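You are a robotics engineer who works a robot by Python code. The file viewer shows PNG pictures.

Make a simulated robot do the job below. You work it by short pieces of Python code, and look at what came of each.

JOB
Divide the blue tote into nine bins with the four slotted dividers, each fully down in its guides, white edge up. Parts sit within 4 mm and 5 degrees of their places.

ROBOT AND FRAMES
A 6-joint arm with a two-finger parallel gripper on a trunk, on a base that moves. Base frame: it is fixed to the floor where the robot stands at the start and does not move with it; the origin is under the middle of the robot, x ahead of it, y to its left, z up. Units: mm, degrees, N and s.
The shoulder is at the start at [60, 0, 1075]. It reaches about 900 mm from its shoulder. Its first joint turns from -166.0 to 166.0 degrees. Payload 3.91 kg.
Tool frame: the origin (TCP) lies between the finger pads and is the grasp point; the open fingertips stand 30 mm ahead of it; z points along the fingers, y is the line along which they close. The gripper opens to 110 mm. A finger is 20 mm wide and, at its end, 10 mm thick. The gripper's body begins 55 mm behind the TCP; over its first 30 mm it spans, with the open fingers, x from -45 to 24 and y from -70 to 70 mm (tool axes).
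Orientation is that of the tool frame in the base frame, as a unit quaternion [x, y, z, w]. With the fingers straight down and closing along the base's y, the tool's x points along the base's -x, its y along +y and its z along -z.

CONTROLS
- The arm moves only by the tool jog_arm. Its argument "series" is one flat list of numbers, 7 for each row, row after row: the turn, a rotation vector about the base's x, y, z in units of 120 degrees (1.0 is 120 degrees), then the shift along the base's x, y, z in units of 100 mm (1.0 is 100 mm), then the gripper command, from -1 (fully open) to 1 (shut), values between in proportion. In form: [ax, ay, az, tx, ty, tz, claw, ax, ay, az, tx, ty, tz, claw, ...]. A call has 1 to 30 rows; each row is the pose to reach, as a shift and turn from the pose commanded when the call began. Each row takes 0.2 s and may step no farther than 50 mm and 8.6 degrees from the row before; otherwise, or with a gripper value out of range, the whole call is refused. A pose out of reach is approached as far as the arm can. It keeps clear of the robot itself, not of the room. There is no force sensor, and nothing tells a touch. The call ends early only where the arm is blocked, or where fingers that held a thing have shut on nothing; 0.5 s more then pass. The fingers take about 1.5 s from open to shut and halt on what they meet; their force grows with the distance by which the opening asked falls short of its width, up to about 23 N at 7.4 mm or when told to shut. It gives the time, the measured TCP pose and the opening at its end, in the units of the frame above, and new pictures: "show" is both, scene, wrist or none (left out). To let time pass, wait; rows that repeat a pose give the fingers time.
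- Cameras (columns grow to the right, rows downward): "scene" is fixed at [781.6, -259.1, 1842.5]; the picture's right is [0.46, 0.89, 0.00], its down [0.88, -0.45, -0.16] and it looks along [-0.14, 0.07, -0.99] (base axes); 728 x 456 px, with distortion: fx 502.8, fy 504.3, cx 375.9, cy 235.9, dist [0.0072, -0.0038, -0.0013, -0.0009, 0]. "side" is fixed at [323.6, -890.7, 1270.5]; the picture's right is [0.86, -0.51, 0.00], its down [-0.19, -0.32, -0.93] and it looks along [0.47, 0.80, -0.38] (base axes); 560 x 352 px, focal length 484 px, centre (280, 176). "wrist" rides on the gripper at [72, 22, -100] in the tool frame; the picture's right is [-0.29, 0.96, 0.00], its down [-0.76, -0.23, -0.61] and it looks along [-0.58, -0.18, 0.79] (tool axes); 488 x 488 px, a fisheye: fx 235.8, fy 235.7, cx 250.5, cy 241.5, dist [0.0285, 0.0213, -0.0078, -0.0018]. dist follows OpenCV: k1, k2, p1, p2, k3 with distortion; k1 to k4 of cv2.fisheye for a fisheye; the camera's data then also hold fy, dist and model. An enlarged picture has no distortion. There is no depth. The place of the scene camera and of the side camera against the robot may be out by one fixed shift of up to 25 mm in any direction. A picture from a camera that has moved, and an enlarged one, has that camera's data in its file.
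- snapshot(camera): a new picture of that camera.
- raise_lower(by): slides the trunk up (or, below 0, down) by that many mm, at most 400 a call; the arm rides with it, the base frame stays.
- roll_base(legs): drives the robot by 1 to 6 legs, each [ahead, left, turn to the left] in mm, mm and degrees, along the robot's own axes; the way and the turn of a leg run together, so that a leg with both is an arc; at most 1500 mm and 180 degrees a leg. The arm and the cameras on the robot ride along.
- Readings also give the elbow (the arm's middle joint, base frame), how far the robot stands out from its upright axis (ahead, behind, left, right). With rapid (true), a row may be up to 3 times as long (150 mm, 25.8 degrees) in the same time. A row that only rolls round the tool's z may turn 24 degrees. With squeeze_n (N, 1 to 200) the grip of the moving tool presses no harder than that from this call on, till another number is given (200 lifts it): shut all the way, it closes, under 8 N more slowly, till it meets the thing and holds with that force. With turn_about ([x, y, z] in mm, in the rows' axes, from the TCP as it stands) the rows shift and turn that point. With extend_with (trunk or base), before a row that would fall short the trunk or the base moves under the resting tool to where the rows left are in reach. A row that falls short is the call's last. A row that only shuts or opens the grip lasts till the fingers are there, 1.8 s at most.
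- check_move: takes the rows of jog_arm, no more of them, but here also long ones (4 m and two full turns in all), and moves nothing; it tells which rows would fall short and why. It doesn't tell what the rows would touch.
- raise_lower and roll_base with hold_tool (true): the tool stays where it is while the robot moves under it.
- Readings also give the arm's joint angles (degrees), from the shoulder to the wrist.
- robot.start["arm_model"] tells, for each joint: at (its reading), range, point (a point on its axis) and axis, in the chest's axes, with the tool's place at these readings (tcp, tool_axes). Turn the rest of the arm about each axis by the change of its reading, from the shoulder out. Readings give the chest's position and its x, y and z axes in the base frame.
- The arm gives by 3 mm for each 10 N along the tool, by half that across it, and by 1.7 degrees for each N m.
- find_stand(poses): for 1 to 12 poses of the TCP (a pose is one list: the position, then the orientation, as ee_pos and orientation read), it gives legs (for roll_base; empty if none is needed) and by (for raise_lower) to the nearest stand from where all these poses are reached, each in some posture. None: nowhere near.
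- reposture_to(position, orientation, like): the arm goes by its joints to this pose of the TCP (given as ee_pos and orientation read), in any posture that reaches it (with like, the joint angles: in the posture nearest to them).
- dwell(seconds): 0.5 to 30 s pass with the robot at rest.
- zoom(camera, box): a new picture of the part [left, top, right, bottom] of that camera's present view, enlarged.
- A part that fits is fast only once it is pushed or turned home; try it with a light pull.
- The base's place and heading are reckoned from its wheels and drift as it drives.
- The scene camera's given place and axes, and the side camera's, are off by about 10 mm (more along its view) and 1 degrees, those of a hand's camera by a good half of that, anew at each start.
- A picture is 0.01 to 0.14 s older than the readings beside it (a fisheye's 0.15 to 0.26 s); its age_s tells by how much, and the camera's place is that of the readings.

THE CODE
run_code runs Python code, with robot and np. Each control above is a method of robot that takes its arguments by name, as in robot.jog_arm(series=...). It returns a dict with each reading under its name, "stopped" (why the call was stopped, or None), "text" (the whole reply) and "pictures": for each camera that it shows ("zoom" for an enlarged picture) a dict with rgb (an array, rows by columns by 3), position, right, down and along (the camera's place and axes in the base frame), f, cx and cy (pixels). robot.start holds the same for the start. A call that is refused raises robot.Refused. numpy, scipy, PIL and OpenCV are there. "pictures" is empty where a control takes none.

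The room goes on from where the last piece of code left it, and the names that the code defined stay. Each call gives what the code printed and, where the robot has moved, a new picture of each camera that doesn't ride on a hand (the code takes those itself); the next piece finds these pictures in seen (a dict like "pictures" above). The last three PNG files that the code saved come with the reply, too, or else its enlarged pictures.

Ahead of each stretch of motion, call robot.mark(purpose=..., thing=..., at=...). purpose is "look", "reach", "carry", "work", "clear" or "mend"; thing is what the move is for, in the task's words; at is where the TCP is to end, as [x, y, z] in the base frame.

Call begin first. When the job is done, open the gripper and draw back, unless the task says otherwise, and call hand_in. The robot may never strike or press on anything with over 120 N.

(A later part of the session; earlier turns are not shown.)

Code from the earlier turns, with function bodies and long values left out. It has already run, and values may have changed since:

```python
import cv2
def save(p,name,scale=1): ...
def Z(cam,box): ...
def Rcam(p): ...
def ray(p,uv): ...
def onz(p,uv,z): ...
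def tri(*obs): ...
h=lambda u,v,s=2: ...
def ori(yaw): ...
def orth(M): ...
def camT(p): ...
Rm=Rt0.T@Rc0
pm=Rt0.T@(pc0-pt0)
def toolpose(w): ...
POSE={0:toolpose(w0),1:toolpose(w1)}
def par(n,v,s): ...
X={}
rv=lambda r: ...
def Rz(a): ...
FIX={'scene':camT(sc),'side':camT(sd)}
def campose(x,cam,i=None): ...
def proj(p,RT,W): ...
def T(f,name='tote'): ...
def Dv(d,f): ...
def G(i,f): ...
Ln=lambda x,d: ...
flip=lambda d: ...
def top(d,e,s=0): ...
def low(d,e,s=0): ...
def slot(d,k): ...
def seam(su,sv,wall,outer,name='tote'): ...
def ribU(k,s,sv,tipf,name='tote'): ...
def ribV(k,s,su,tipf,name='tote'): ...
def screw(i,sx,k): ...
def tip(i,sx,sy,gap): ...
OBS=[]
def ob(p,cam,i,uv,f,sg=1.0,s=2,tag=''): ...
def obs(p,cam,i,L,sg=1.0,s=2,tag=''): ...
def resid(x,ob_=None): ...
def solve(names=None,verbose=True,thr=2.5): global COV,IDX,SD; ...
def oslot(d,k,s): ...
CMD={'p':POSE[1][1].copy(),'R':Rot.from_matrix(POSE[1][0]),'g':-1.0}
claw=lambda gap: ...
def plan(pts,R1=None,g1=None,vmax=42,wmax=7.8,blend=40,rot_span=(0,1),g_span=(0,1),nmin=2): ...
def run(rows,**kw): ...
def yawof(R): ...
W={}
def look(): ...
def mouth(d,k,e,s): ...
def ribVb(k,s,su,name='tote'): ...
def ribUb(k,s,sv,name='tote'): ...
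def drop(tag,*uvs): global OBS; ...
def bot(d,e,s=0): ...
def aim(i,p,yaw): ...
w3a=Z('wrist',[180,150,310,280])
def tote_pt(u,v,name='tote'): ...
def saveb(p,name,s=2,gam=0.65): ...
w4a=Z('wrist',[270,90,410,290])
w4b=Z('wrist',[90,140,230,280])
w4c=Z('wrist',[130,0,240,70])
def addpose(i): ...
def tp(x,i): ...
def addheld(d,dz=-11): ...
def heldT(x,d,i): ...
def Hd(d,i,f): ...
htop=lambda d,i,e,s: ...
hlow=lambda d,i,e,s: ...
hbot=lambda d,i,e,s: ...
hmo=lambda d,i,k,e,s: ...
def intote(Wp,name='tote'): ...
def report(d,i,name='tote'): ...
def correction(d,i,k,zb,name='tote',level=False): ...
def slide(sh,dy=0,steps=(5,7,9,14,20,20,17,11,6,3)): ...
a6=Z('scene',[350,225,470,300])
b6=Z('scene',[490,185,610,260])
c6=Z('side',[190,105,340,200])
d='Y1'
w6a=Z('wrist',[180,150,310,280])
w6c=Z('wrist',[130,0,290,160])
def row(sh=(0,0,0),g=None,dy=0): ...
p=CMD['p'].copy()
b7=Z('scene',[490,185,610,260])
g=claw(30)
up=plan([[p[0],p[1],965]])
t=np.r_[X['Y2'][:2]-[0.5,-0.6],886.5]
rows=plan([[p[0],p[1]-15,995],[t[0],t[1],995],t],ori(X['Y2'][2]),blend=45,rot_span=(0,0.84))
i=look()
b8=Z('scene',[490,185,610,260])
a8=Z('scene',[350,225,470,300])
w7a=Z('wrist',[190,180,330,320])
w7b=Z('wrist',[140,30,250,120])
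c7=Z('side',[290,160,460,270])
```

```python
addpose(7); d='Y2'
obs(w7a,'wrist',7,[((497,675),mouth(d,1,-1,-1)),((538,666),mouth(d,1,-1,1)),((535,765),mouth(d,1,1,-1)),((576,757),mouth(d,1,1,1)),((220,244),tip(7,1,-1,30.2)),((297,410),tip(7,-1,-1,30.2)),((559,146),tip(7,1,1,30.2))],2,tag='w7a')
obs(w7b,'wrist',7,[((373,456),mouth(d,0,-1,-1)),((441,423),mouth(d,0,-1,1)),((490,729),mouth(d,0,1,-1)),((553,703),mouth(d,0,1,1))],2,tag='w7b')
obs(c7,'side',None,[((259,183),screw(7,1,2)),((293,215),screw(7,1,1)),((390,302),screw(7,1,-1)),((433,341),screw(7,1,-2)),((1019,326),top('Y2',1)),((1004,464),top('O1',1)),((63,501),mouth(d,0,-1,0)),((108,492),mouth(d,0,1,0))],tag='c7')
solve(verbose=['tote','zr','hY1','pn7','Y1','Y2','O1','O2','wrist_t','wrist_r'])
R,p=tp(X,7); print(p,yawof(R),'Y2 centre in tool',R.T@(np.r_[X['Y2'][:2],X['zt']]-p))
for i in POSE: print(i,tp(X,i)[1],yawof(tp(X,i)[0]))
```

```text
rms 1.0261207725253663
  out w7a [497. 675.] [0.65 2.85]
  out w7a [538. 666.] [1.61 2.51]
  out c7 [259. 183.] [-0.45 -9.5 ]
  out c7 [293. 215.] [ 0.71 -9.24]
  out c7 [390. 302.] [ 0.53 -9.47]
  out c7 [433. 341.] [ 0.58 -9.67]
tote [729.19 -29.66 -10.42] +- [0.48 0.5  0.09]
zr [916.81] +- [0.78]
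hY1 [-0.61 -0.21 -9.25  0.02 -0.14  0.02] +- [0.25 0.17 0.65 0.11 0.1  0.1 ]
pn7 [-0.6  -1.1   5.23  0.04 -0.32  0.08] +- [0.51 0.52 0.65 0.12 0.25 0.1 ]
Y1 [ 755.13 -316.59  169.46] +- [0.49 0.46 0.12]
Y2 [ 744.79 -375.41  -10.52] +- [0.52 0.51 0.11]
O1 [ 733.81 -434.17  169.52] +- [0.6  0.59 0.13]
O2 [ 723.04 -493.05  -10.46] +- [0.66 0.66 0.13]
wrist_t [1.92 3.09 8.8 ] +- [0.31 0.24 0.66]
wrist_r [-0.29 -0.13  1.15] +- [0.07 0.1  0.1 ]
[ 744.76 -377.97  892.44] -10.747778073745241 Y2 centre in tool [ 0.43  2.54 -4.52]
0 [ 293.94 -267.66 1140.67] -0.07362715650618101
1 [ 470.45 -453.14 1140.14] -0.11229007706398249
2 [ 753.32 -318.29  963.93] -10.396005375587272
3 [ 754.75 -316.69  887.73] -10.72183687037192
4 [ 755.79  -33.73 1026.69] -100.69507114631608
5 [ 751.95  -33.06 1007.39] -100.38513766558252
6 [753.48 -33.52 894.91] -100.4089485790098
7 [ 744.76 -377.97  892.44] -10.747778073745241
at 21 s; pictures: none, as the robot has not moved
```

```python
par('pad',0.7,1.0)
def tip(i,sx,sy,gap): return G(i,lambda x:[sx*x['tip'][0],sy*(gap/2+x['pad'][0]),x['tip'][1]])
def repl(tag,uv,f):
    for n,o in enumerate(OBS):
        if o[6]==tag and np.allclose(o[3]*2,uv): OBS[n]=o[:4]+(f,)+o[5:]; return
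    print('none',tag,uv)
for a in [('g1c',(592,855),tip(1,-1,-1,110)),('sg',(553,537),tip(0,-1,-1,110)),('sg',(1161,247),tip(0,-1,1,110)),('g1s',(278,526),tip(1,1,1,110)),('g1s',(348,517),tip(1,-1,1,110)),('w1',(328,463),tip(1,1,-1,110)),('w1z',(371,380),tip(1,1,1,110)),('w2a',(233,482),tip(2,1,-1,36)),('w2a',(298,614),tip(2,-1,-1,36)),('w2a',(574,382),tip(2,1,1,36)),('g2s',(413,465),tip(2,1,1,36)),('w7a',(220,244),tip(7,1,-1,30.2)),('w7a',(297,410),tip(7,-1,-1,30.2)),('w7a',(559,146),tip(7,1,1,30.2))]: repl(*a)
X['pn7'][:]=0; X['wrist_t'][2]=4
solve(thr=2)
R,p=tp(X,7); print(p,yawof(R),'Y2 centre in tool',R.T@(np.r_[X['Y2'][:2],X['zt']]-p))
for p in (w7a,w7b,w3a,w4a,w4b,w4c): print(p['f'],p['cx'],p['cy'],p['along'])
```

```text
rms 0.9764119066248956
  out w1z [701. 864.] [-2.03 -0.7 ]
  out w7a [497. 675.] [0.68 2.86]
  out w7a [538. 666.] [1.64 2.52]
  out c7 [259. 183.] [-0.43 -9.29]
  out c7 [293. 215.] [ 0.78 -9.02]
  out c7 [390. 302.] [ 0.73 -9.23]
  out c7 [433. 341.] [ 0.84 -9.43]
shift [ -9.72  -0.24 -12.4 ] +- [6.77 6.52 7.24]
scene_t [ 0.53  2.11 -8.1 ] +- [6.76 6.52 7.22]
scene_r [ 0.74 -0.3  -1.23] +- [0.05 0.06 0.08]
side_t [-4.71 -2.22  2.33] +- [6.79 6.53 7.19]
side_r [-0.2   0.02  0.2 ] +- [0.05 0.05 0.09]
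wrist_t [2.47 3.33 7.57] +- [0.31 0.23 0.66]
wrist_r [-0.26 -0.09  1.2 ] +- [0.07 0.09 0.09]
drift0 [ 0.07  2.04 -0.09] +- [1.53 1.52 0.21]
tote [729.2  -28.94 -10.46] +- [0.47 0.51 0.08]
zr [917.47] +- [0.78]
ta [129.16] +- [0.24]
tb [180.04] +- [0.32]
tw [18.25] +- [0.16]
tc [5.85] +- [0.13]
gu [-58.1   23.93] +- [0.18 0.14]
gv [-84.77  25.06] +- [0.2  0.13]
gz [-10.43] +- [0.26]
gh [5.63] +- [0.05]
gd [7.5] +- [0.1]
fz [-123.96] +- [0.48]
Ly [178.99] +- [0.31]
Lo [128.12] +- [0.26]
th [1.91] +- [0.04]
zt [897.48] +- [0.76]
Hc [101.1] +- [0.46]
H [111.74] +- [0.49]
ch [6.] +- [0.55]
sy [-84.79  24.67] +- [0.19 0.18]
so [-57.5  23.6] +- [0.36 0.35]
Y1 [ 755.03 -316.7   169.41] +- [0.47 0.46 0.11]
Y2 [ 744.58 -375.7   -10.57] +- [0.49 0.5  0.11]
O1 [ 733.55 -434.63  169.49] +- [0.56 0.58 0.13]
O2 [ 722.71 -493.67  -10.49] +- [0.62 0.65 0.13]
scr [ 23.32  25.23  45.87 -63.93] +- [0.23 0.15 0.17 0.63]
tip [ 9.63 29.89] +- [0.18 0.5 ]
sz [-55.79] +- [0.58]
sm [5.64] +- [0.05]
gb [4.68] +- [0.15]
pn0 [ 0.    0.13 -0.13 -0.03 -0.   -0.03] +- [0.78 0.79 0.78 0.11 0.11 0.12]
pn1 [ 1.16 -0.03 -0.17 -0.02 -0.04 -0.08] +- [0.74 0.61 0.55 0.08 0.09 0.1 ]
pn2 [ 1.27  0.45 -0.52  0.02  0.34 -0.  ] +- [0.46 0.45 0.45 0.09 0.12 0.08]
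pn3 [ 0.26 -0.79 -0.03 -0.   -0.01 -0.03] +- [0.57 0.66 0.66 0.12 0.11 0.11]
pn4 [-0.37  0.35 -0.58  0.12  0.    0.04] +- [0.46 0.47 0.45 0.08 0.07 0.06]
hY1 [ -0.23  -0.14 -10.14   0.06  -0.11   0.06] +- [0.25 0.15 0.64 0.11 0.09 0.1 ]
pn5 [-0.68  0.1   0.94  0.03  0.05 -0.13] +- [0.47 0.47 0.51 0.09 0.11 0.07]
pn6 [-0.64  0.77 -0.6  -0.04 -0.03 -0.06] +- [0.47 0.48 0.51 0.1  0.11 0.07]
pn7 [-0.45 -1.54  4.82  0.04 -0.43  0.09] +- [0.49 0.52 0.65 0.12 0.29 0.11]
pad [1.03] +- [0.17]
[ 744.91 -378.41  892.03] -10.735372640893134 Y2 centre in tool [ 0.8   2.62 -5.45]
770.6 208.8 212.5 [ 0.54 -0.28 -0.8 ]
652.9 467.5 853.8 [ 0.54 -0.28 -0.8 ]
823.8 265.7 346.5 [ 0.54 -0.28 -0.8 ]
436.7 24.4 381.9 [-0.28 -0.54 -0.8 ]
642.0 544.0 354.4 [-0.28 -0.54 -0.8 ]
566.8 503.1 979.4 [-0.28 -0.54 -0.8 ]
at 21 s; pictures: none, as the robot has not moved
```

```python
def back(p,cam,i,uv,z,x=None,s=2):
    x=x or X; R,o=campose(x,cam,i); o0,d=ray(p,np.array(uv)/s); d=R@(camT(p)[0].T@d); return o+d*(z-o[2])/d[2]
x=dict(X); x['pn7']=np.zeros(6)
def indiv(Wp,d): return Rz(-X[d][2])@(Wp-np.r_[X[d][:2],X['zt']])
for p,uvs in ((w7a,[(497,675),(538,666),(535,765),(576,757),(205,0),(273,0)]),(w7b,[(373,456),(441,423),(490,729),(553,703),(177,0),(272,0)]),(W[7],[(341,126),(360,117),(364,183),(384,176),(525,560),(538,557),(533,589),(547,585)])):
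    for uv in uvs: print(uv,indiv(back(p,'wrist',7,uv,X['zt'][0],x),'Y2'))
print()
for uv in [(342,496),(405,477),(413,649),(471,635)]: print(uv,indiv(back(w3a,'wrist',3,uv,X['zt'][0],x),'Y1'))
for uv in [(95,283),(105,273),(121,328),(132,318),(332,617),(341,611)]: print(uv,indiv(back(W[3],'wrist',3,uv,X['zt'][0],x),'Y2'))
def overlay(p,cam,i,pts,name,s=2,x=None,gam=1):
    x=x or X; a=(255*(p['rgb']/255.)**gam).astype(np.uint8); im=cv2.resize(a,None,fx=s,fy=s,interpolation=cv2.INTER_CUBIC)
    for f in pts:
        u=proj(p,campose(x,cam,i),f(x))*s-0.5
        if np.all(np.abs(u)<5000): cv2.circle(im,tuple(int(round(v*16)) for v in u),40,(255,0,0),1,cv2.LINE_AA,4)
    save(im,name)
overlay(W[7],'wrist',7,[mouth('Y2',k,e,s) for k in(0,1) for e in(-1,1) for s in(-1,1)]+[low('O1',-1,1),low('O1',1,1),oslot('O1',0,1),oslot('O1',1,1)]+[screw(7,1,k) for k in(-2,-1,1,2)],'a.png',3,x)
```

```text
(497, 675) [12.79  1.09  0.  ]
(538, 666) [12.84  4.36  0.  ]
(535, 765) [23.84  1.05  0.  ]
(576, 757) [23.96  4.46  0.  ]
(205, 0) [-44.31   0.94   0.  ]
(273, 0) [-43.11   4.55   0.  ]
(373, 456) [-89.3    0.99   0.  ]
(441, 423) [-89.28   4.55   0.  ]
(490, 729) [-78.69   0.98   0.  ]
(553, 703) [-78.63   4.53   0.  ]
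(177, 0) [-103.25    0.98    0.  ]
(272, 0) [-102.07    4.59    0.  ]
(341, 126) [-89.23   1.05   0.  ]
(360, 117) [-89.26   4.52   0.  ]
(364, 183) [-78.59   0.91   0.  ]
(384, 176) [-78.33   4.48   0.  ]
(525, 560) [13.21  0.94  0.  ]
(538, 557) [13.22  4.39  0.  ]
(533, 589) [25.04 -0.23  0.  ]
(547, 585) [24.68  3.81  0.  ]

(342, 496) [30.15  2.45  0.  ]
(405, 477) [30.19 -1.49  0.  ]
(413, 649) [18.57  2.39  0.  ]
(471, 635) [18.45 -1.4   0.  ]
(95, 283) [-91.44  -1.98   0.  ]
(105, 273) [-91.7    2.14   0.  ]
(121, 328) [-79.64  -1.84   0.  ]
(132, 318) [-79.99   2.66   0.  ]
(332, 617) [19.51 -2.17  0.  ]
(341, 611) [17.49  2.53  0.  ]
at 21 s; pictures: a.png
```

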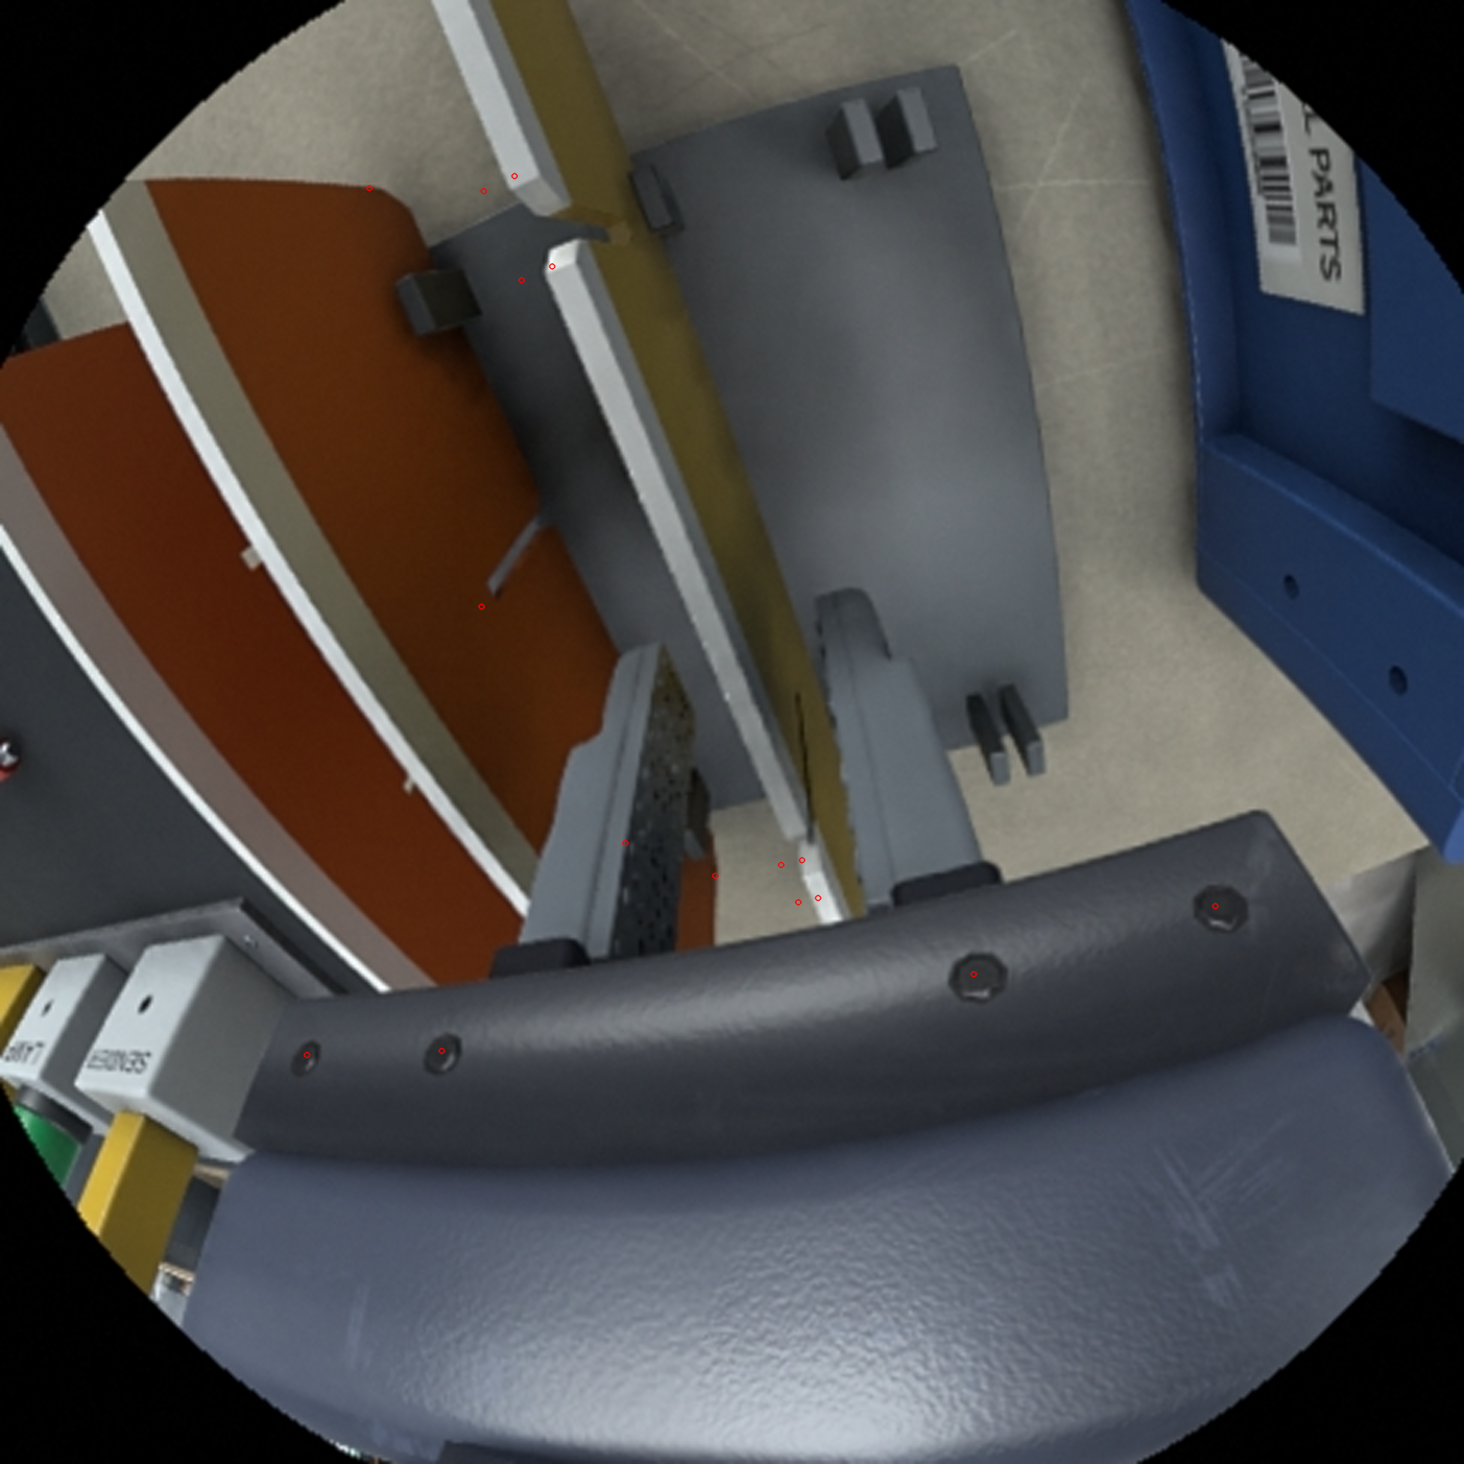

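```python
print(W[7]['age_s'],w7a['age_s'],c7['age_s'])
r=robot.dwell(seconds=0.5); print(r['t'],r['ee_pos']); i=look()
w8a=Z('wrist',[190,180,330,320]); save(w8a,'a.png',2)
w8b=Z('wrist',[140,30,250,120]); save(w8b,'b.png',2)
c8=Z('side',[290,160,460,270]); saveb(c8,'c.png',2,0.8)
```

```text
0.216 0.216 0.095
21.4 [744.8, -377.2, 887.0]
pose 8 [ 745.13 -376.73  887.78] yaw -10.68 lean [-0.04  0.11]
at 21 s; pictures: scene, side, a.png, b.png, c.png
```

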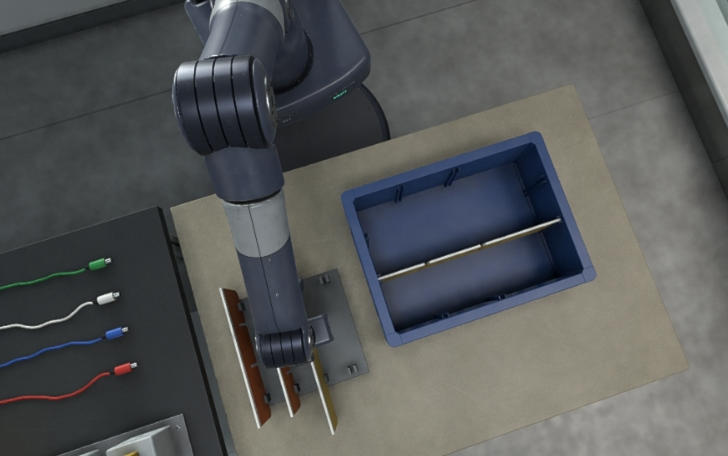

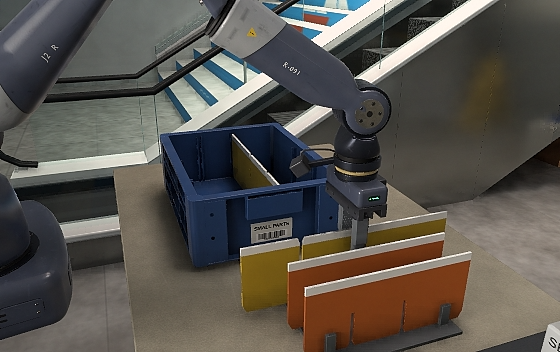

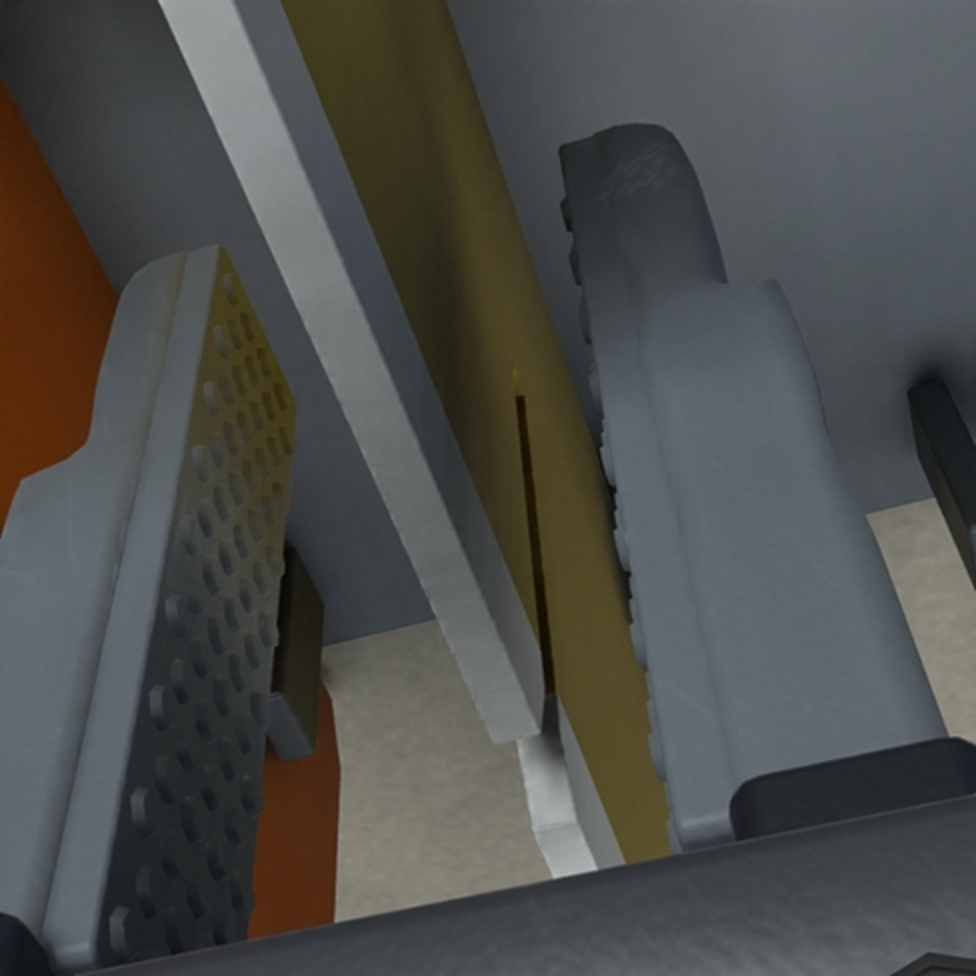

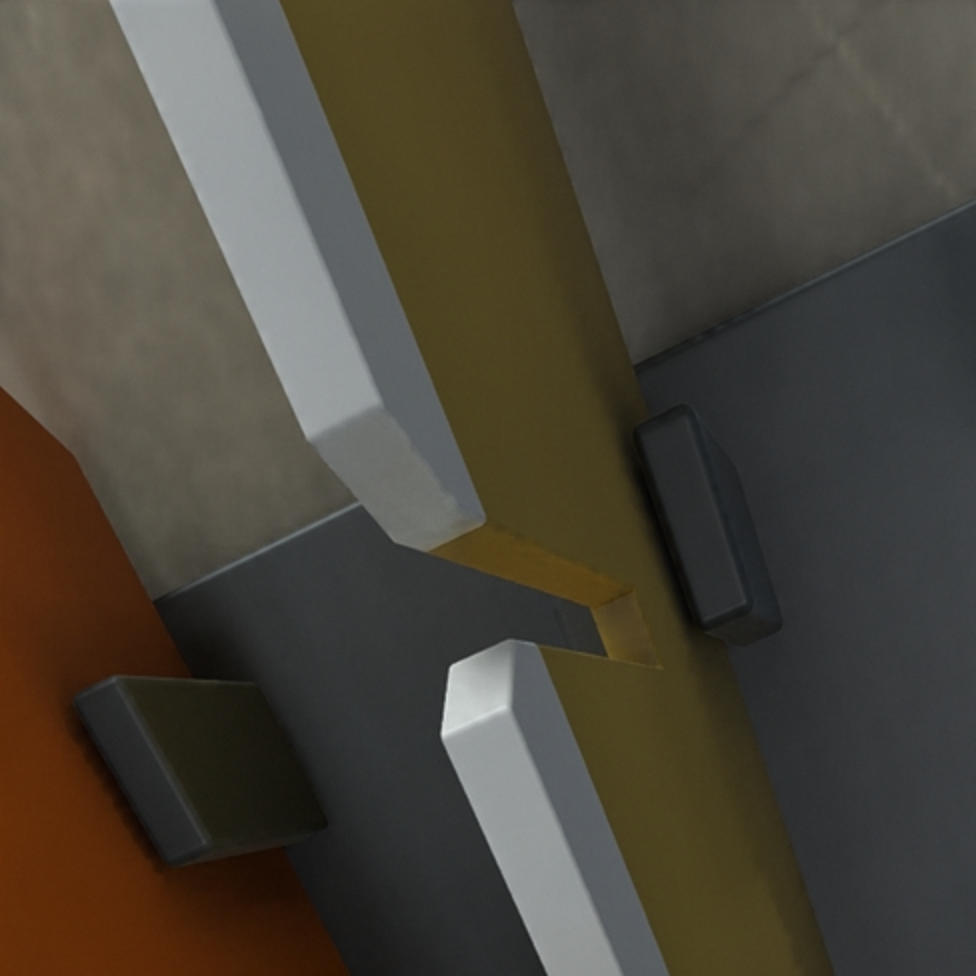

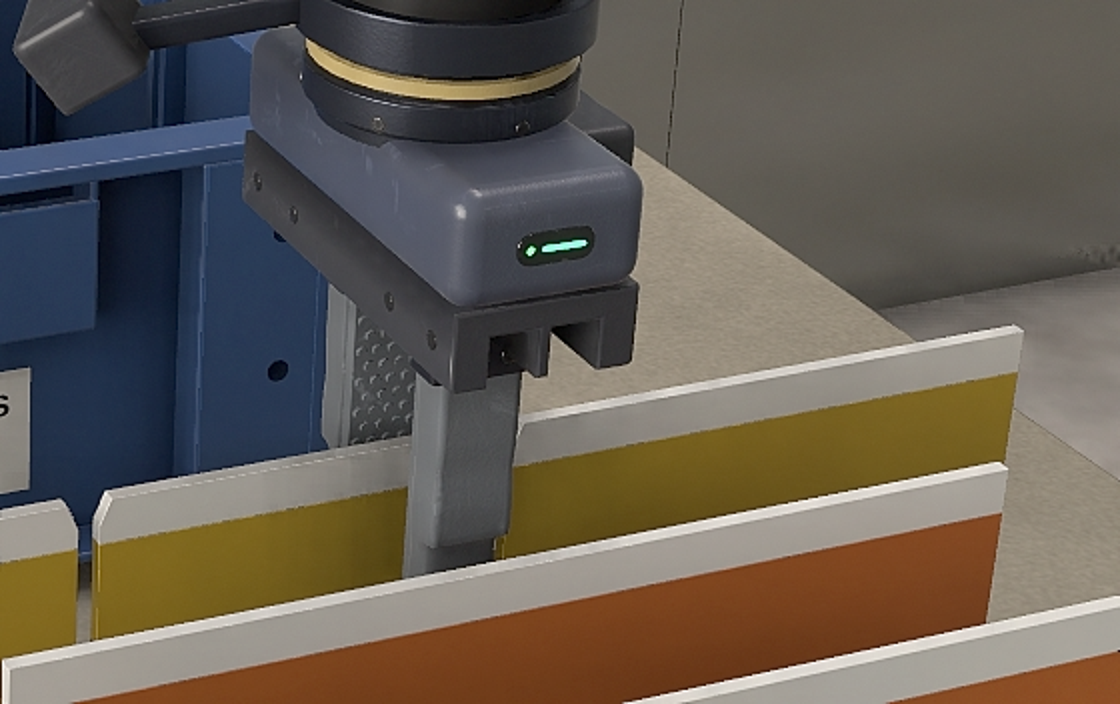

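```python
drop('w7a',(497,675),(538,666),(535,765),(576,757)); drop('w7b'); X['pn7'][:]=0
addpose(8); d='Y2'
obs(w8a,'wrist',8,[((494,743),mouth(d,1,-1,-1)),((538,735),mouth(d,1,-1,1)),((534,832),mouth(d,1,1,-1)),((578,824),mouth(d,1,1,1))],2,tag='w8a')
obs(w8b,'wrist',8,[((308,440),mouth(d,0,-1,-1)),((382,405),mouth(d,0,-1,1)),((441,738),mouth(d,0,1,-1)),((510,708),mouth(d,0,1,1))],2,tag='w8b')
obs(c8,'side',None,[((258,181),screw(8,1,2)),((293,213),screw(8,1,1)),((389,300),screw(8,1,-1)),((432,339),screw(8,1,-2))],tag='c8')
par('lag1',[0,0,0],[2,2,0.3]); par('lag2',[0,0,3],[1,1,4]); par('lag4',[0,0,3],[1,1,4])
def campose(x,cam,i=None):
    if cam=='wrist':
        R,p=tp(x,i); return R@rv(x['wrist_r'])@Rm,p+R@(pm+x['wrist_t'])+x.get('lag%d'%i,0)
    R,p=FIX[cam]; return rv(x[cam+'_r'])@R,p+x['shift']+x[cam+'_t']
solve(thr=2)
R,p=tp(X,8); print(p,yawof(R),'Y2 centre in tool',R.T@(np.r_[X['Y2'][:2],X['zt']]-p))
for i in POSE: print(i,tp(X,i)[1],yawof(tp(X,i)[0]))
```

```text
rms 0.46436394945572973
shift [ -9.42  -0.1  -12.4 ] +- [6.76 6.47 7.16]
scene_t [ 0.54  1.6  -7.56] +- [6.75 6.48 7.14]
scene_r [ 0.77 -0.28 -1.23] +- [0.06 0.06 0.08]
side_t [-4.6  -1.63  1.94] +- [6.77 6.49 7.11]
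side_r [-0.17 -0.02  0.21] +- [0.05 0.05 0.09]
wrist_t [2.18 3.02 8.01] +- [0.35 0.26 0.67]
wrist_r [-0.39 -0.05  1.18] +- [0.08 0.09 0.09]
drift0 [-0.08  1.99 -0.09] +- [1.52 1.5  0.2 ]
tote [729.16 -28.89 -10.46] +- [0.48 0.53 0.08]
zr [918.38] +- [0.74]
ta [129.13] +- [0.23]
tb [180.04] +- [0.32]
tw [18.26] +- [0.16]
tc [5.84] +- [0.13]
gu [-58.03  23.93] +- [0.18 0.13]
gv [-84.75  25.07] +- [0.19 0.14]
gz [-10.34] +- [0.26]
gh [5.63] +- [0.05]
gd [7.52] +- [0.1]
fz [-123.82] +- [0.47]
Ly [178.97] +- [0.29]
Lo [127.98] +- [0.25]
th [1.92] +- [0.04]
zt [898.51] +- [0.69]
Hc [100.97] +- [0.45]
H [111.62] +- [0.49]
ch [6.12] +- [0.55]
sy [-84.81  24.82] +- [0.18 0.18]
so [-57.47  23.57] +- [0.35 0.35]
Y1 [ 755.02 -316.63  169.44] +- [0.43 0.41 0.11]
Y2 [ 744.56 -375.45  -10.5 ] +- [0.45 0.44 0.1 ]
O1 [ 733.5  -434.39  169.49] +- [0.51 0.51 0.13]
O2 [ 722.67 -493.37  -10.49] +- [0.57 0.56 0.12]
scr [ 23.17  25.19  45.8  -64.05] +- [0.23 0.14 0.15 0.62]
tip [ 9.57 29.9 ] +- [0.18 0.5 ]
sz [-55.9] +- [0.58]
sm [5.68] +- [0.05]
gb [4.68] +- [0.14]
pn0 [-0.01  0.13 -0.04 -0.02  0.01 -0.03] +- [0.78 0.79 0.77 0.11 0.11 0.12]
pn1 [ 1.19 -0.12 -0.16  0.01 -0.06 -0.08] +- [0.69 0.57 0.53 0.08 0.1  0.1 ]
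pn2 [ 0.93  0.33  0.49 -0.02  0.16  0.05] +- [0.45 0.43 0.41 0.09 0.11 0.08]
pn3 [ 0.39 -0.69  0.08 -0.   -0.03 -0.01] +- [0.59 0.64 0.65 0.12 0.11 0.11]
pn4 [-0.38  0.24 -0.57  0.07 -0.06  0.07] +- [0.46 0.46 0.44 0.08 0.08 0.06]
hY1 [ -0.03  -0.09 -10.62   0.13  -0.06   0.1 ] +- [0.3  0.19 0.65 0.12 0.1  0.1 ]
pn5 [-0.74 -0.03  1.12  0.01  0.02 -0.09] +- [0.46 0.45 0.49 0.09 0.1  0.07]
pn6 [-0.72  0.66 -0.15 -0.07 -0.02 -0.02] +- [0.47 0.46 0.43 0.11 0.11 0.07]
pn7 [-0.1  -0.1  -0.32  0.   -0.01 -0.  ] +- [0.58 0.65 0.53 0.11 0.12 0.12]
pad [0.93] +- [0.17]
pn8 [-0.21 -0.45 -0.15  0.   -0.02 -0.09] +- [0.45 0.45 0.42 0.11 0.11 0.1 ]
lag1 [ 0.22 -0.1   0.03] +- [0.34 0.26 0.25]
lag2 [ 0.05  0.06 -0.04] +- [0.32 0.29 0.44]
lag4 [-0.64  0.62  1.79] +- [0.37 0.45 0.46]
[ 744.92 -377.18  887.62] -10.766568349509516 Y2 centre in tool [  0.68   1.65 -10.88]
0 [ 291.81 -267.51 1140.66] -0.10801342376100384
1 [ 469.55 -453.58 1140.62] -0.15866094039255974
2 [ 753.2  -318.6   964.83] -10.35625533475421
3 [ 755.03 -316.82  887.69] -10.70915759948553
4 [ 755.8   -33.55 1026.78] -100.66156756110927
5 [ 751.9   -32.9  1007.61] -100.34715678332891
6 [753.34 -33.33 895.18] -100.3725118476904
7 [ 745.26 -376.97  886.89] -10.831115754433382
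8 [ 744.92 -377.18  887.62] -10.766568349509516
at 21 s; pictures: none, as the robot has not moved
```

```python
sh=np.array([-0.1,1.5,0])
r=run([row(sh,claw(20),0.2),row(sh,1,0.2)])
assert 2<r['finger_gap']<5
tg=tote_pt(X['gu'][0],0); print(tg)
p0=CMD['p'].copy(); q=tg[:2]-[1.2,-1.4]
robot.mark(purpose='carry',thing='second long (yellow) slotted divider',at=[tg[0],tg[1],895])
def soft(rows):
    return np.vstack([rows[:-1],rows[-2]*0.25+rows[-1]*0.75,rows[-1]])
rows=soft(plan([[p0[0],p0[1],1062],[q[0],q[1],1062],[q[0],q[1],1017]],ori(X['tote'][2]+90.15),blend=30,rot_span=(0.27,0.92)))
print(np.c_[rows[:,2]*120,rows[:,3:6]*100+p0])
c=robot.check_move(series=[float(v) for v in rows.ravel()])['text']; print(c)
if 'every row' in c:
    r=run(rows); i=look()
    a9=Z('scene',[345,190,465,265]); save(a9,'a.png',2)
    b9=Z('scene',[480,135,600,210]); save(b9,'b.png',2)
    c9=Z('side',[130,65,330,200]); saveb(c9,'c.png',2,0.8)
```

```text
2 rows {'stopped': None, 't': 22.3, 'ee_pos': [745.0, -376.0, 887.0], 'finger_gap': 3.5, 'joint angles': [20.6, 55.3, 0.0, 69.0, 0.0, 55.8, -10.1], 'chest position': [178.8, -184.6, 1076.0]} cmd [ 743.89 -373.7   886.5 ]
[672.1  -18.36 918.38]
[[   0.    743.89 -373.7   902.45]
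 [   0.    743.89 -373.7   934.34]
 [   0.    743.89 -373.7   974.21]
 [   0.    743.89 -373.7  1014.08]
 [   0.44  742.7  -367.87 1052.71]
 [   5.43  735.23 -331.39 1062.  ]
 [  12.83  728.74 -299.67 1062.  ]
 [  20.24  723.64 -274.73 1062.  ]
 [  27.64  719.12 -252.66 1062.  ]
 [  35.04  714.91 -232.04 1062.  ]
 [  42.45  710.83 -212.12 1062.  ]
 [  49.85  706.79 -192.37 1062.  ]
 [  57.26  702.68 -172.3  1062.  ]
 [  64.66  698.39 -151.33 1062.  ]
 [  72.07  693.74 -128.57 1062.  ]
 [  79.47  688.35 -102.22 1062.  ]
 [  86.67  681.17  -67.16 1062.  ]
 [  90.    673.22  -28.3  1060.18]
 [  90.02  670.9   -16.96 1032.95]
 [  90.02  670.9   -16.96 1020.99]
 [  90.02  670.9   -16.96 1017.  ]]
every row is in reach
21 rows {'stopped': None, 't': 26.8, 'ee_pos': [672.0, -16.4, 1017.2], 'finger_gap': 3.2, 'joint angles': [-21.2, 33.5, 0.0, 82.2, -0.1, 64.4, -58.2], 'chest position': [178.1, -184.3, 1075.1]} cmd [ 670.9   -16.96 1017.  ]
pose 9 [ 668.44  -16.03 1017.11] yaw 79.41 lean [-0.16 -0.16]
at 27 s; pictures: scene, side, a.png, b.png, c.png
```

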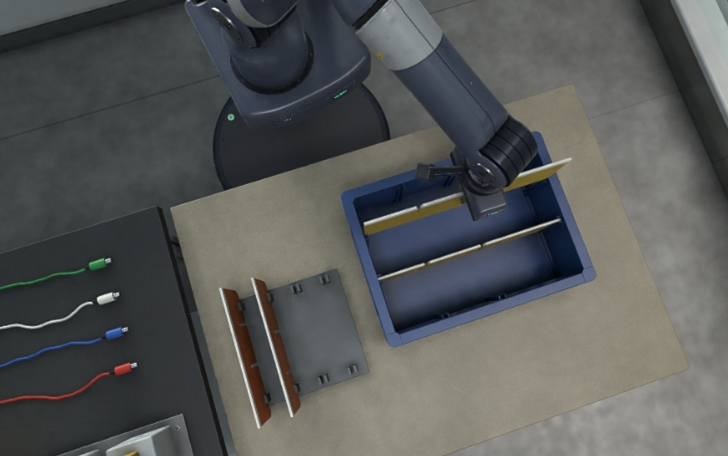

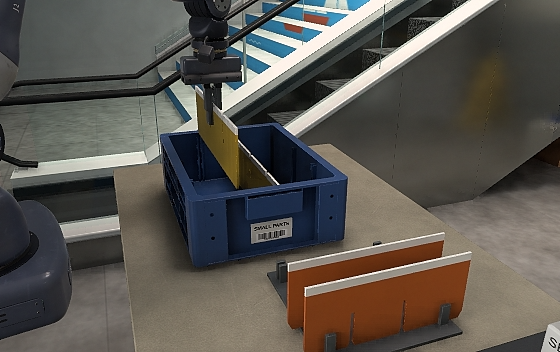

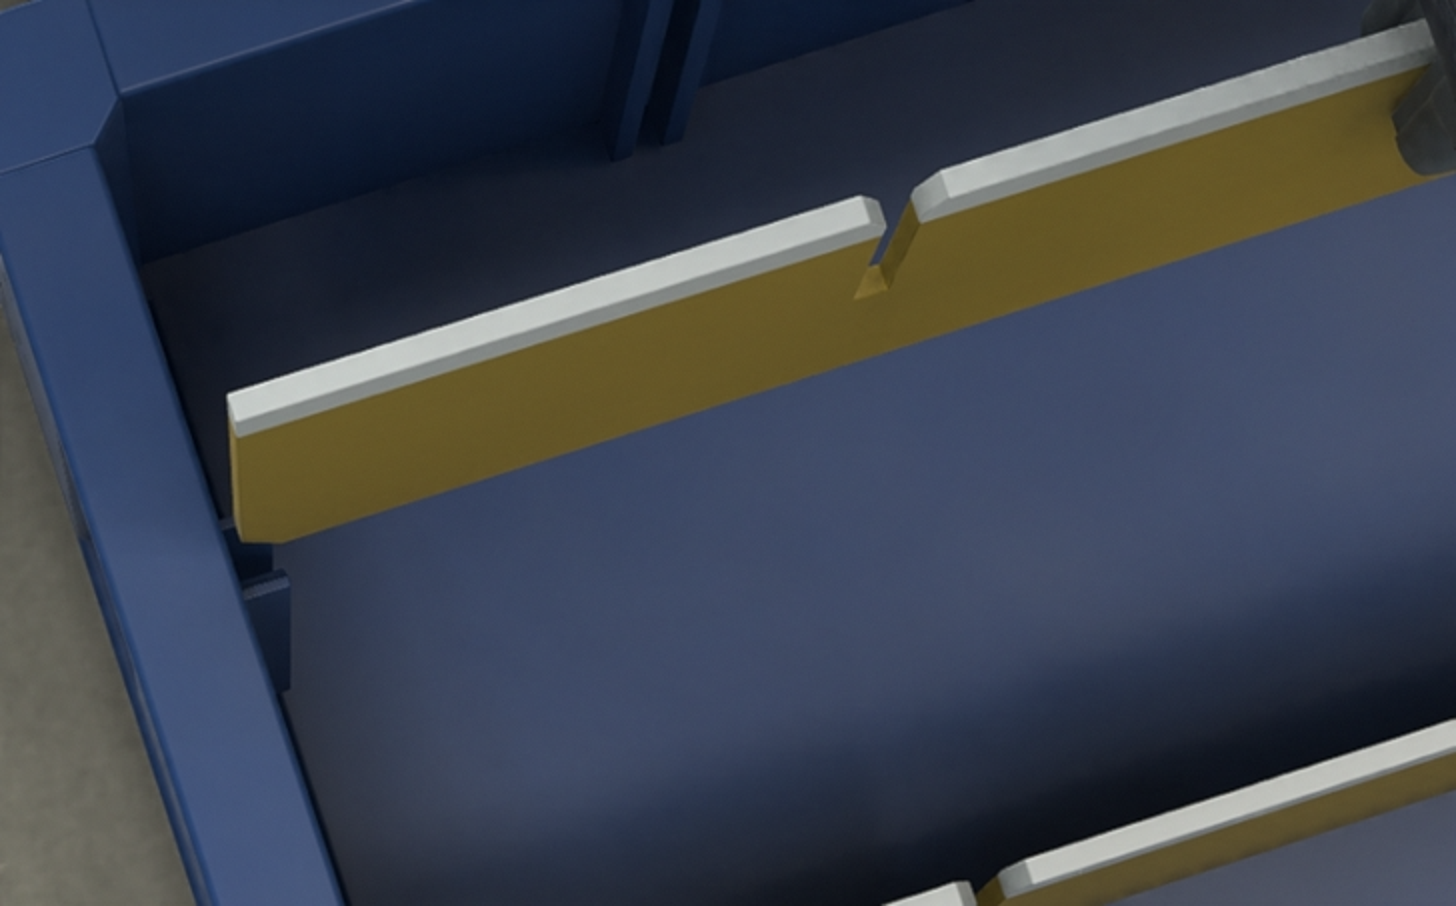

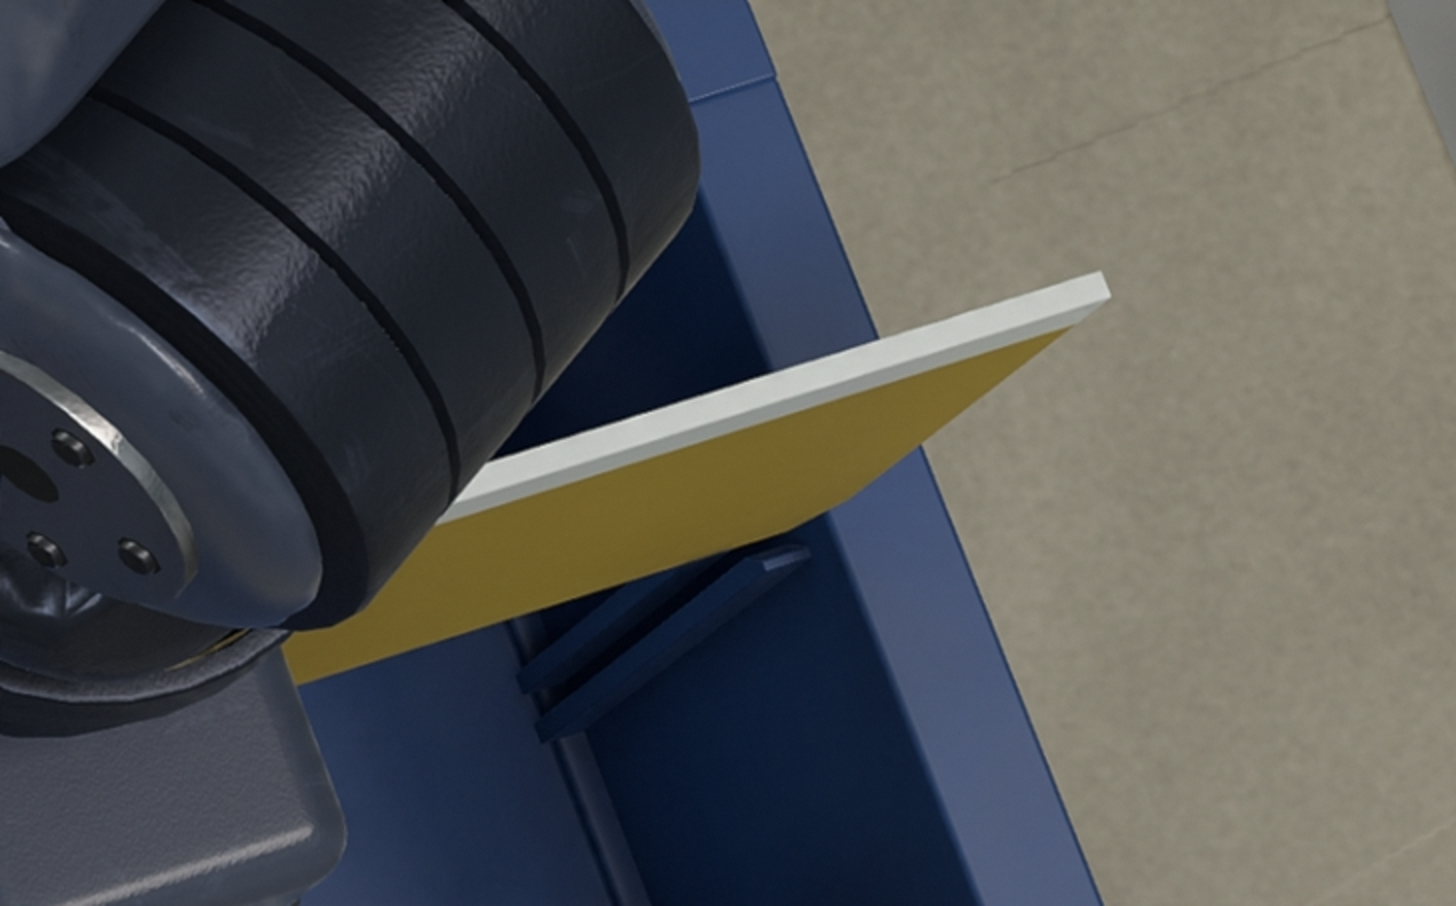

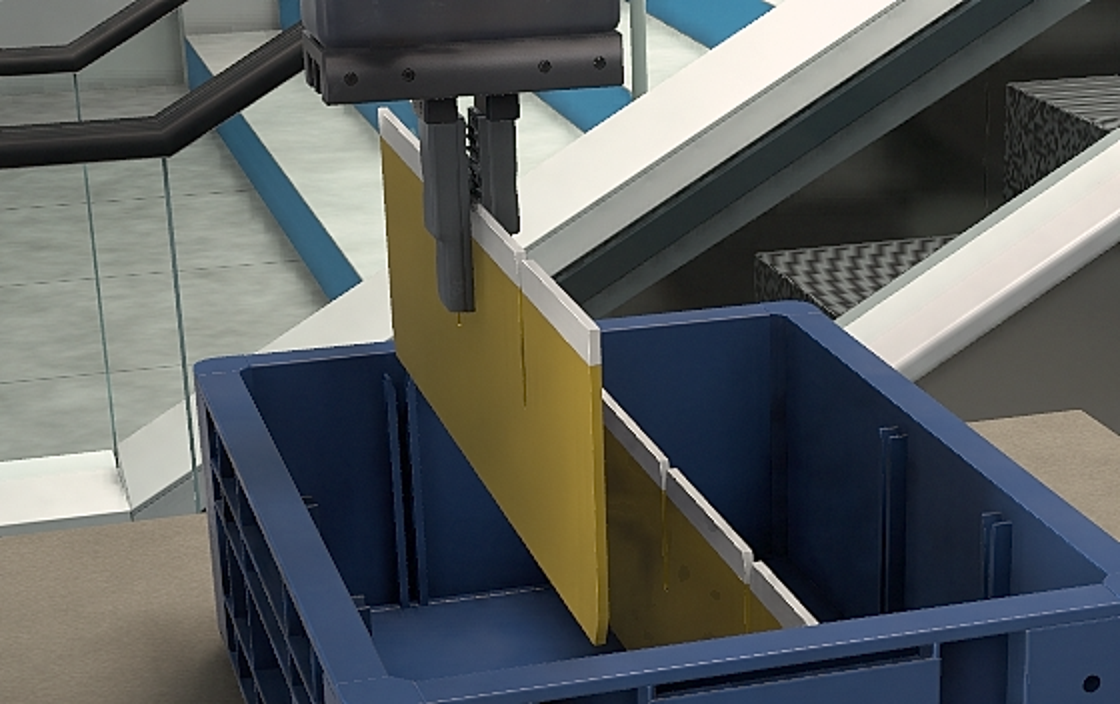

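```python
par('toff',np.zeros(6),[2,2,0.7,0.12,0.12,0.12])
def tp(x,i):
    R,p=POSE[i]; o=x['toff']; p=p+R@o[:3]; R=R@rv(o[3:]); n=x.get('pn%d'%i)
    if n is not None: R=rv(n[3:])@R; p=p+n[:3]
    if i==0: d=x['drift0']; return Rz(d[2])@R,Rz(d[2])@p+[d[0],d[1],0]
    return R,p
addpose(9); d='Y2'; addheld(d,-11.3); i=9
obs(a9,'scene',None,[((227,394),htop(d,i,-1,1)),((236,424),htop(d,i,-1,-1)),((241,541),hlow(d,i,-1,-1)),((282,543),hbot(d,i,-1,-1)),((860,196),hmo(d,i,0,-1,1)),((870,223),hmo(d,i,0,-1,-1)),((940,170),hmo(d,i,0,1,1)),((950,197),hmo(d,i,0,1,-1)),((288,579),ribU(0,1,-1,1)),((120,96),seam(-1,-1,'long',0)),((95,146),seam(-1,-1,'short',0))],tag='a9')
obs(b9,'scene',None,[((1101,270),htop(d,i,1,1)),((1112,296),htop(d,i,1,-1)),((849,499),hlow(d,i,1,-1)),((789,530),hbot(d,i,1,-1)),((764,564),ribU(0,1,1,1)),((808,551),ribU(0,1,1,0)),((776,76),seam(-1,1,'short',1))],tag='b9')
obs(c9,'side',None,[((382,108),htop(d,i,1,0)),((588,332),htop(d,i,-1,1)),((600,331),htop(d,i,-1,-1)),((595,645),hbot(d,i,-1,1)),((606,643),hbot(d,i,-1,-1)),((351,78),screw(i,1,2)),((409,75),screw(i,1,1)),((545,66),screw(i,1,-1)),((599,63),screw(i,1,-2))],tag='c9')
solve(verbose=['tote','zr','zt','toff','hY1','hY2','pn9','O1','O2'],thr=2); report('Y2',9); sh,dy=correction('Y2',9,0,X['fz'][0])
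for i in POSE: print(i,tp(X,i)[1],yawof(tp(X,i)[0]),X['pn%d'%i])
```

```text
rms 0.4571537217156332
tote [727.55 -29.44 -10.25] +- [0.49 0.64 0.1 ]
zr [918.15] +- [1.02]
zt [898.29] +- [0.98]
toff [-0.29 -2.05 -0.03  0.    0.02 -0.01] +- [0.59 0.46 0.7  0.08 0.09 0.1 ]
hY1 [ -0.06  -0.03 -10.62   0.12  -0.1   -0.08] +- [0.32 0.19 0.64 0.13 0.13 0.11]
hY2 [  2.27  -0.07 -11.15   0.04  -0.32  -0.02] +- [1.25 0.32 0.78 0.16 0.17 0.14]
pn9 [ 0.67 -0.17  0.99 -0.    0.    0.01] +- [0.82 0.77 0.55 0.12 0.11 0.11]
O1 [ 733.41 -435.93  169.7 ] +- [0.64 0.6  0.14]
O2 [ 722.77 -495.11  -10.28] +- [0.72 0.66 0.14]
end -1 top [ -58.66 -178.76  110.81] low [ -58.81 -178.58    9.75] bot [ -58.79 -172.51   -0.81]
end 1 top [-56.81 180.1  111.45] low [-56.97 180.28  10.39] bot [-57.01 174.25  -0.19]
guides u [-58.17  24.02] v [-84.94  25.15] walls [129.49] [180.5] gz [-10.43] floor [-124.24]
shift [  -0.42   -0.81 -123.74] turn 0.29
0 [ 289.93 -270.08 1140.81] -0.05006840187568714 [-0.14  0.09  0.08 -0.02  0.01 -0.01]
1 [ 468.87 -455.99 1140.91] -0.08376100219975258 [ 0.22 -0.48  0.1   0.01 -0.07 -0.02]
2 [ 752.75 -319.83  964.67] -10.31282880259433 [ 0.56  1.17  0.31 -0.02  0.15  0.08]
3 [ 754.59 -318.31  887.61] -10.66805585523882 [ 0.04 -0.12 -0.04 -0.   -0.02  0.01]
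4 [ 754.24  -33.89 1026.69] -100.63159669895333 [ 0.13 -0.2  -0.68  0.07 -0.06  0.08]
5 [ 750.33  -33.27 1007.55] -100.3175639769349 [-0.24 -0.47  1.03  0.01  0.02 -0.08]
6 [751.78 -33.74 894.83] -100.34532749606447 [-0.21  0.17 -0.52 -0.06 -0.01 -0.01]
7 [ 744.72 -378.8   886.8 ] -10.805580995543007 [-0.54  0.13 -0.44 -0.01 -0.02  0.01]
8 [ 744.65 -378.65  887.32] -10.730100057642282 [-0.39  0.15 -0.48 -0.01 -0.03 -0.06]
9 [ 671.17  -16.3  1018.12] 79.43129676634008 [ 0.67 -0.17  0.99 -0.    0.    0.01]
at 27 s; pictures: none, as the robot has not moved
```

```python
r=run(slide([-0.4,-0.8,-125.7],0.29,steps=(5,7,8,9,14,20,20,18,13,7,3))); i=look()
a10=Z('scene',[345,190,465,265]); save(a10,'a.png',2)
b10=Z('scene',[480,135,600,210]); save(b10,'b.png',2)
c10=Z('side',[150,100,330,215]); saveb(c10,'c.png',2,0.8)
```

```text
11 rows {'stopped': None, 't': 29.2, 'ee_pos': [670.9, -17.7, 893.3], 'finger_gap': 3.2, 'joint angles': [-21.1, 45.8, 0.0, 87.3, -0.2, 47.2, -58.7], 'chest position': [177.8, -184.4, 1075.3]} cmd [670.5  -17.76 891.3 ]
pose 10 [668.52 -17.96 893.65] yaw 79.92 lean [-0.06 -0.18]
at 29 s; pictures: scene, side, a.png, b.png, c.png
```

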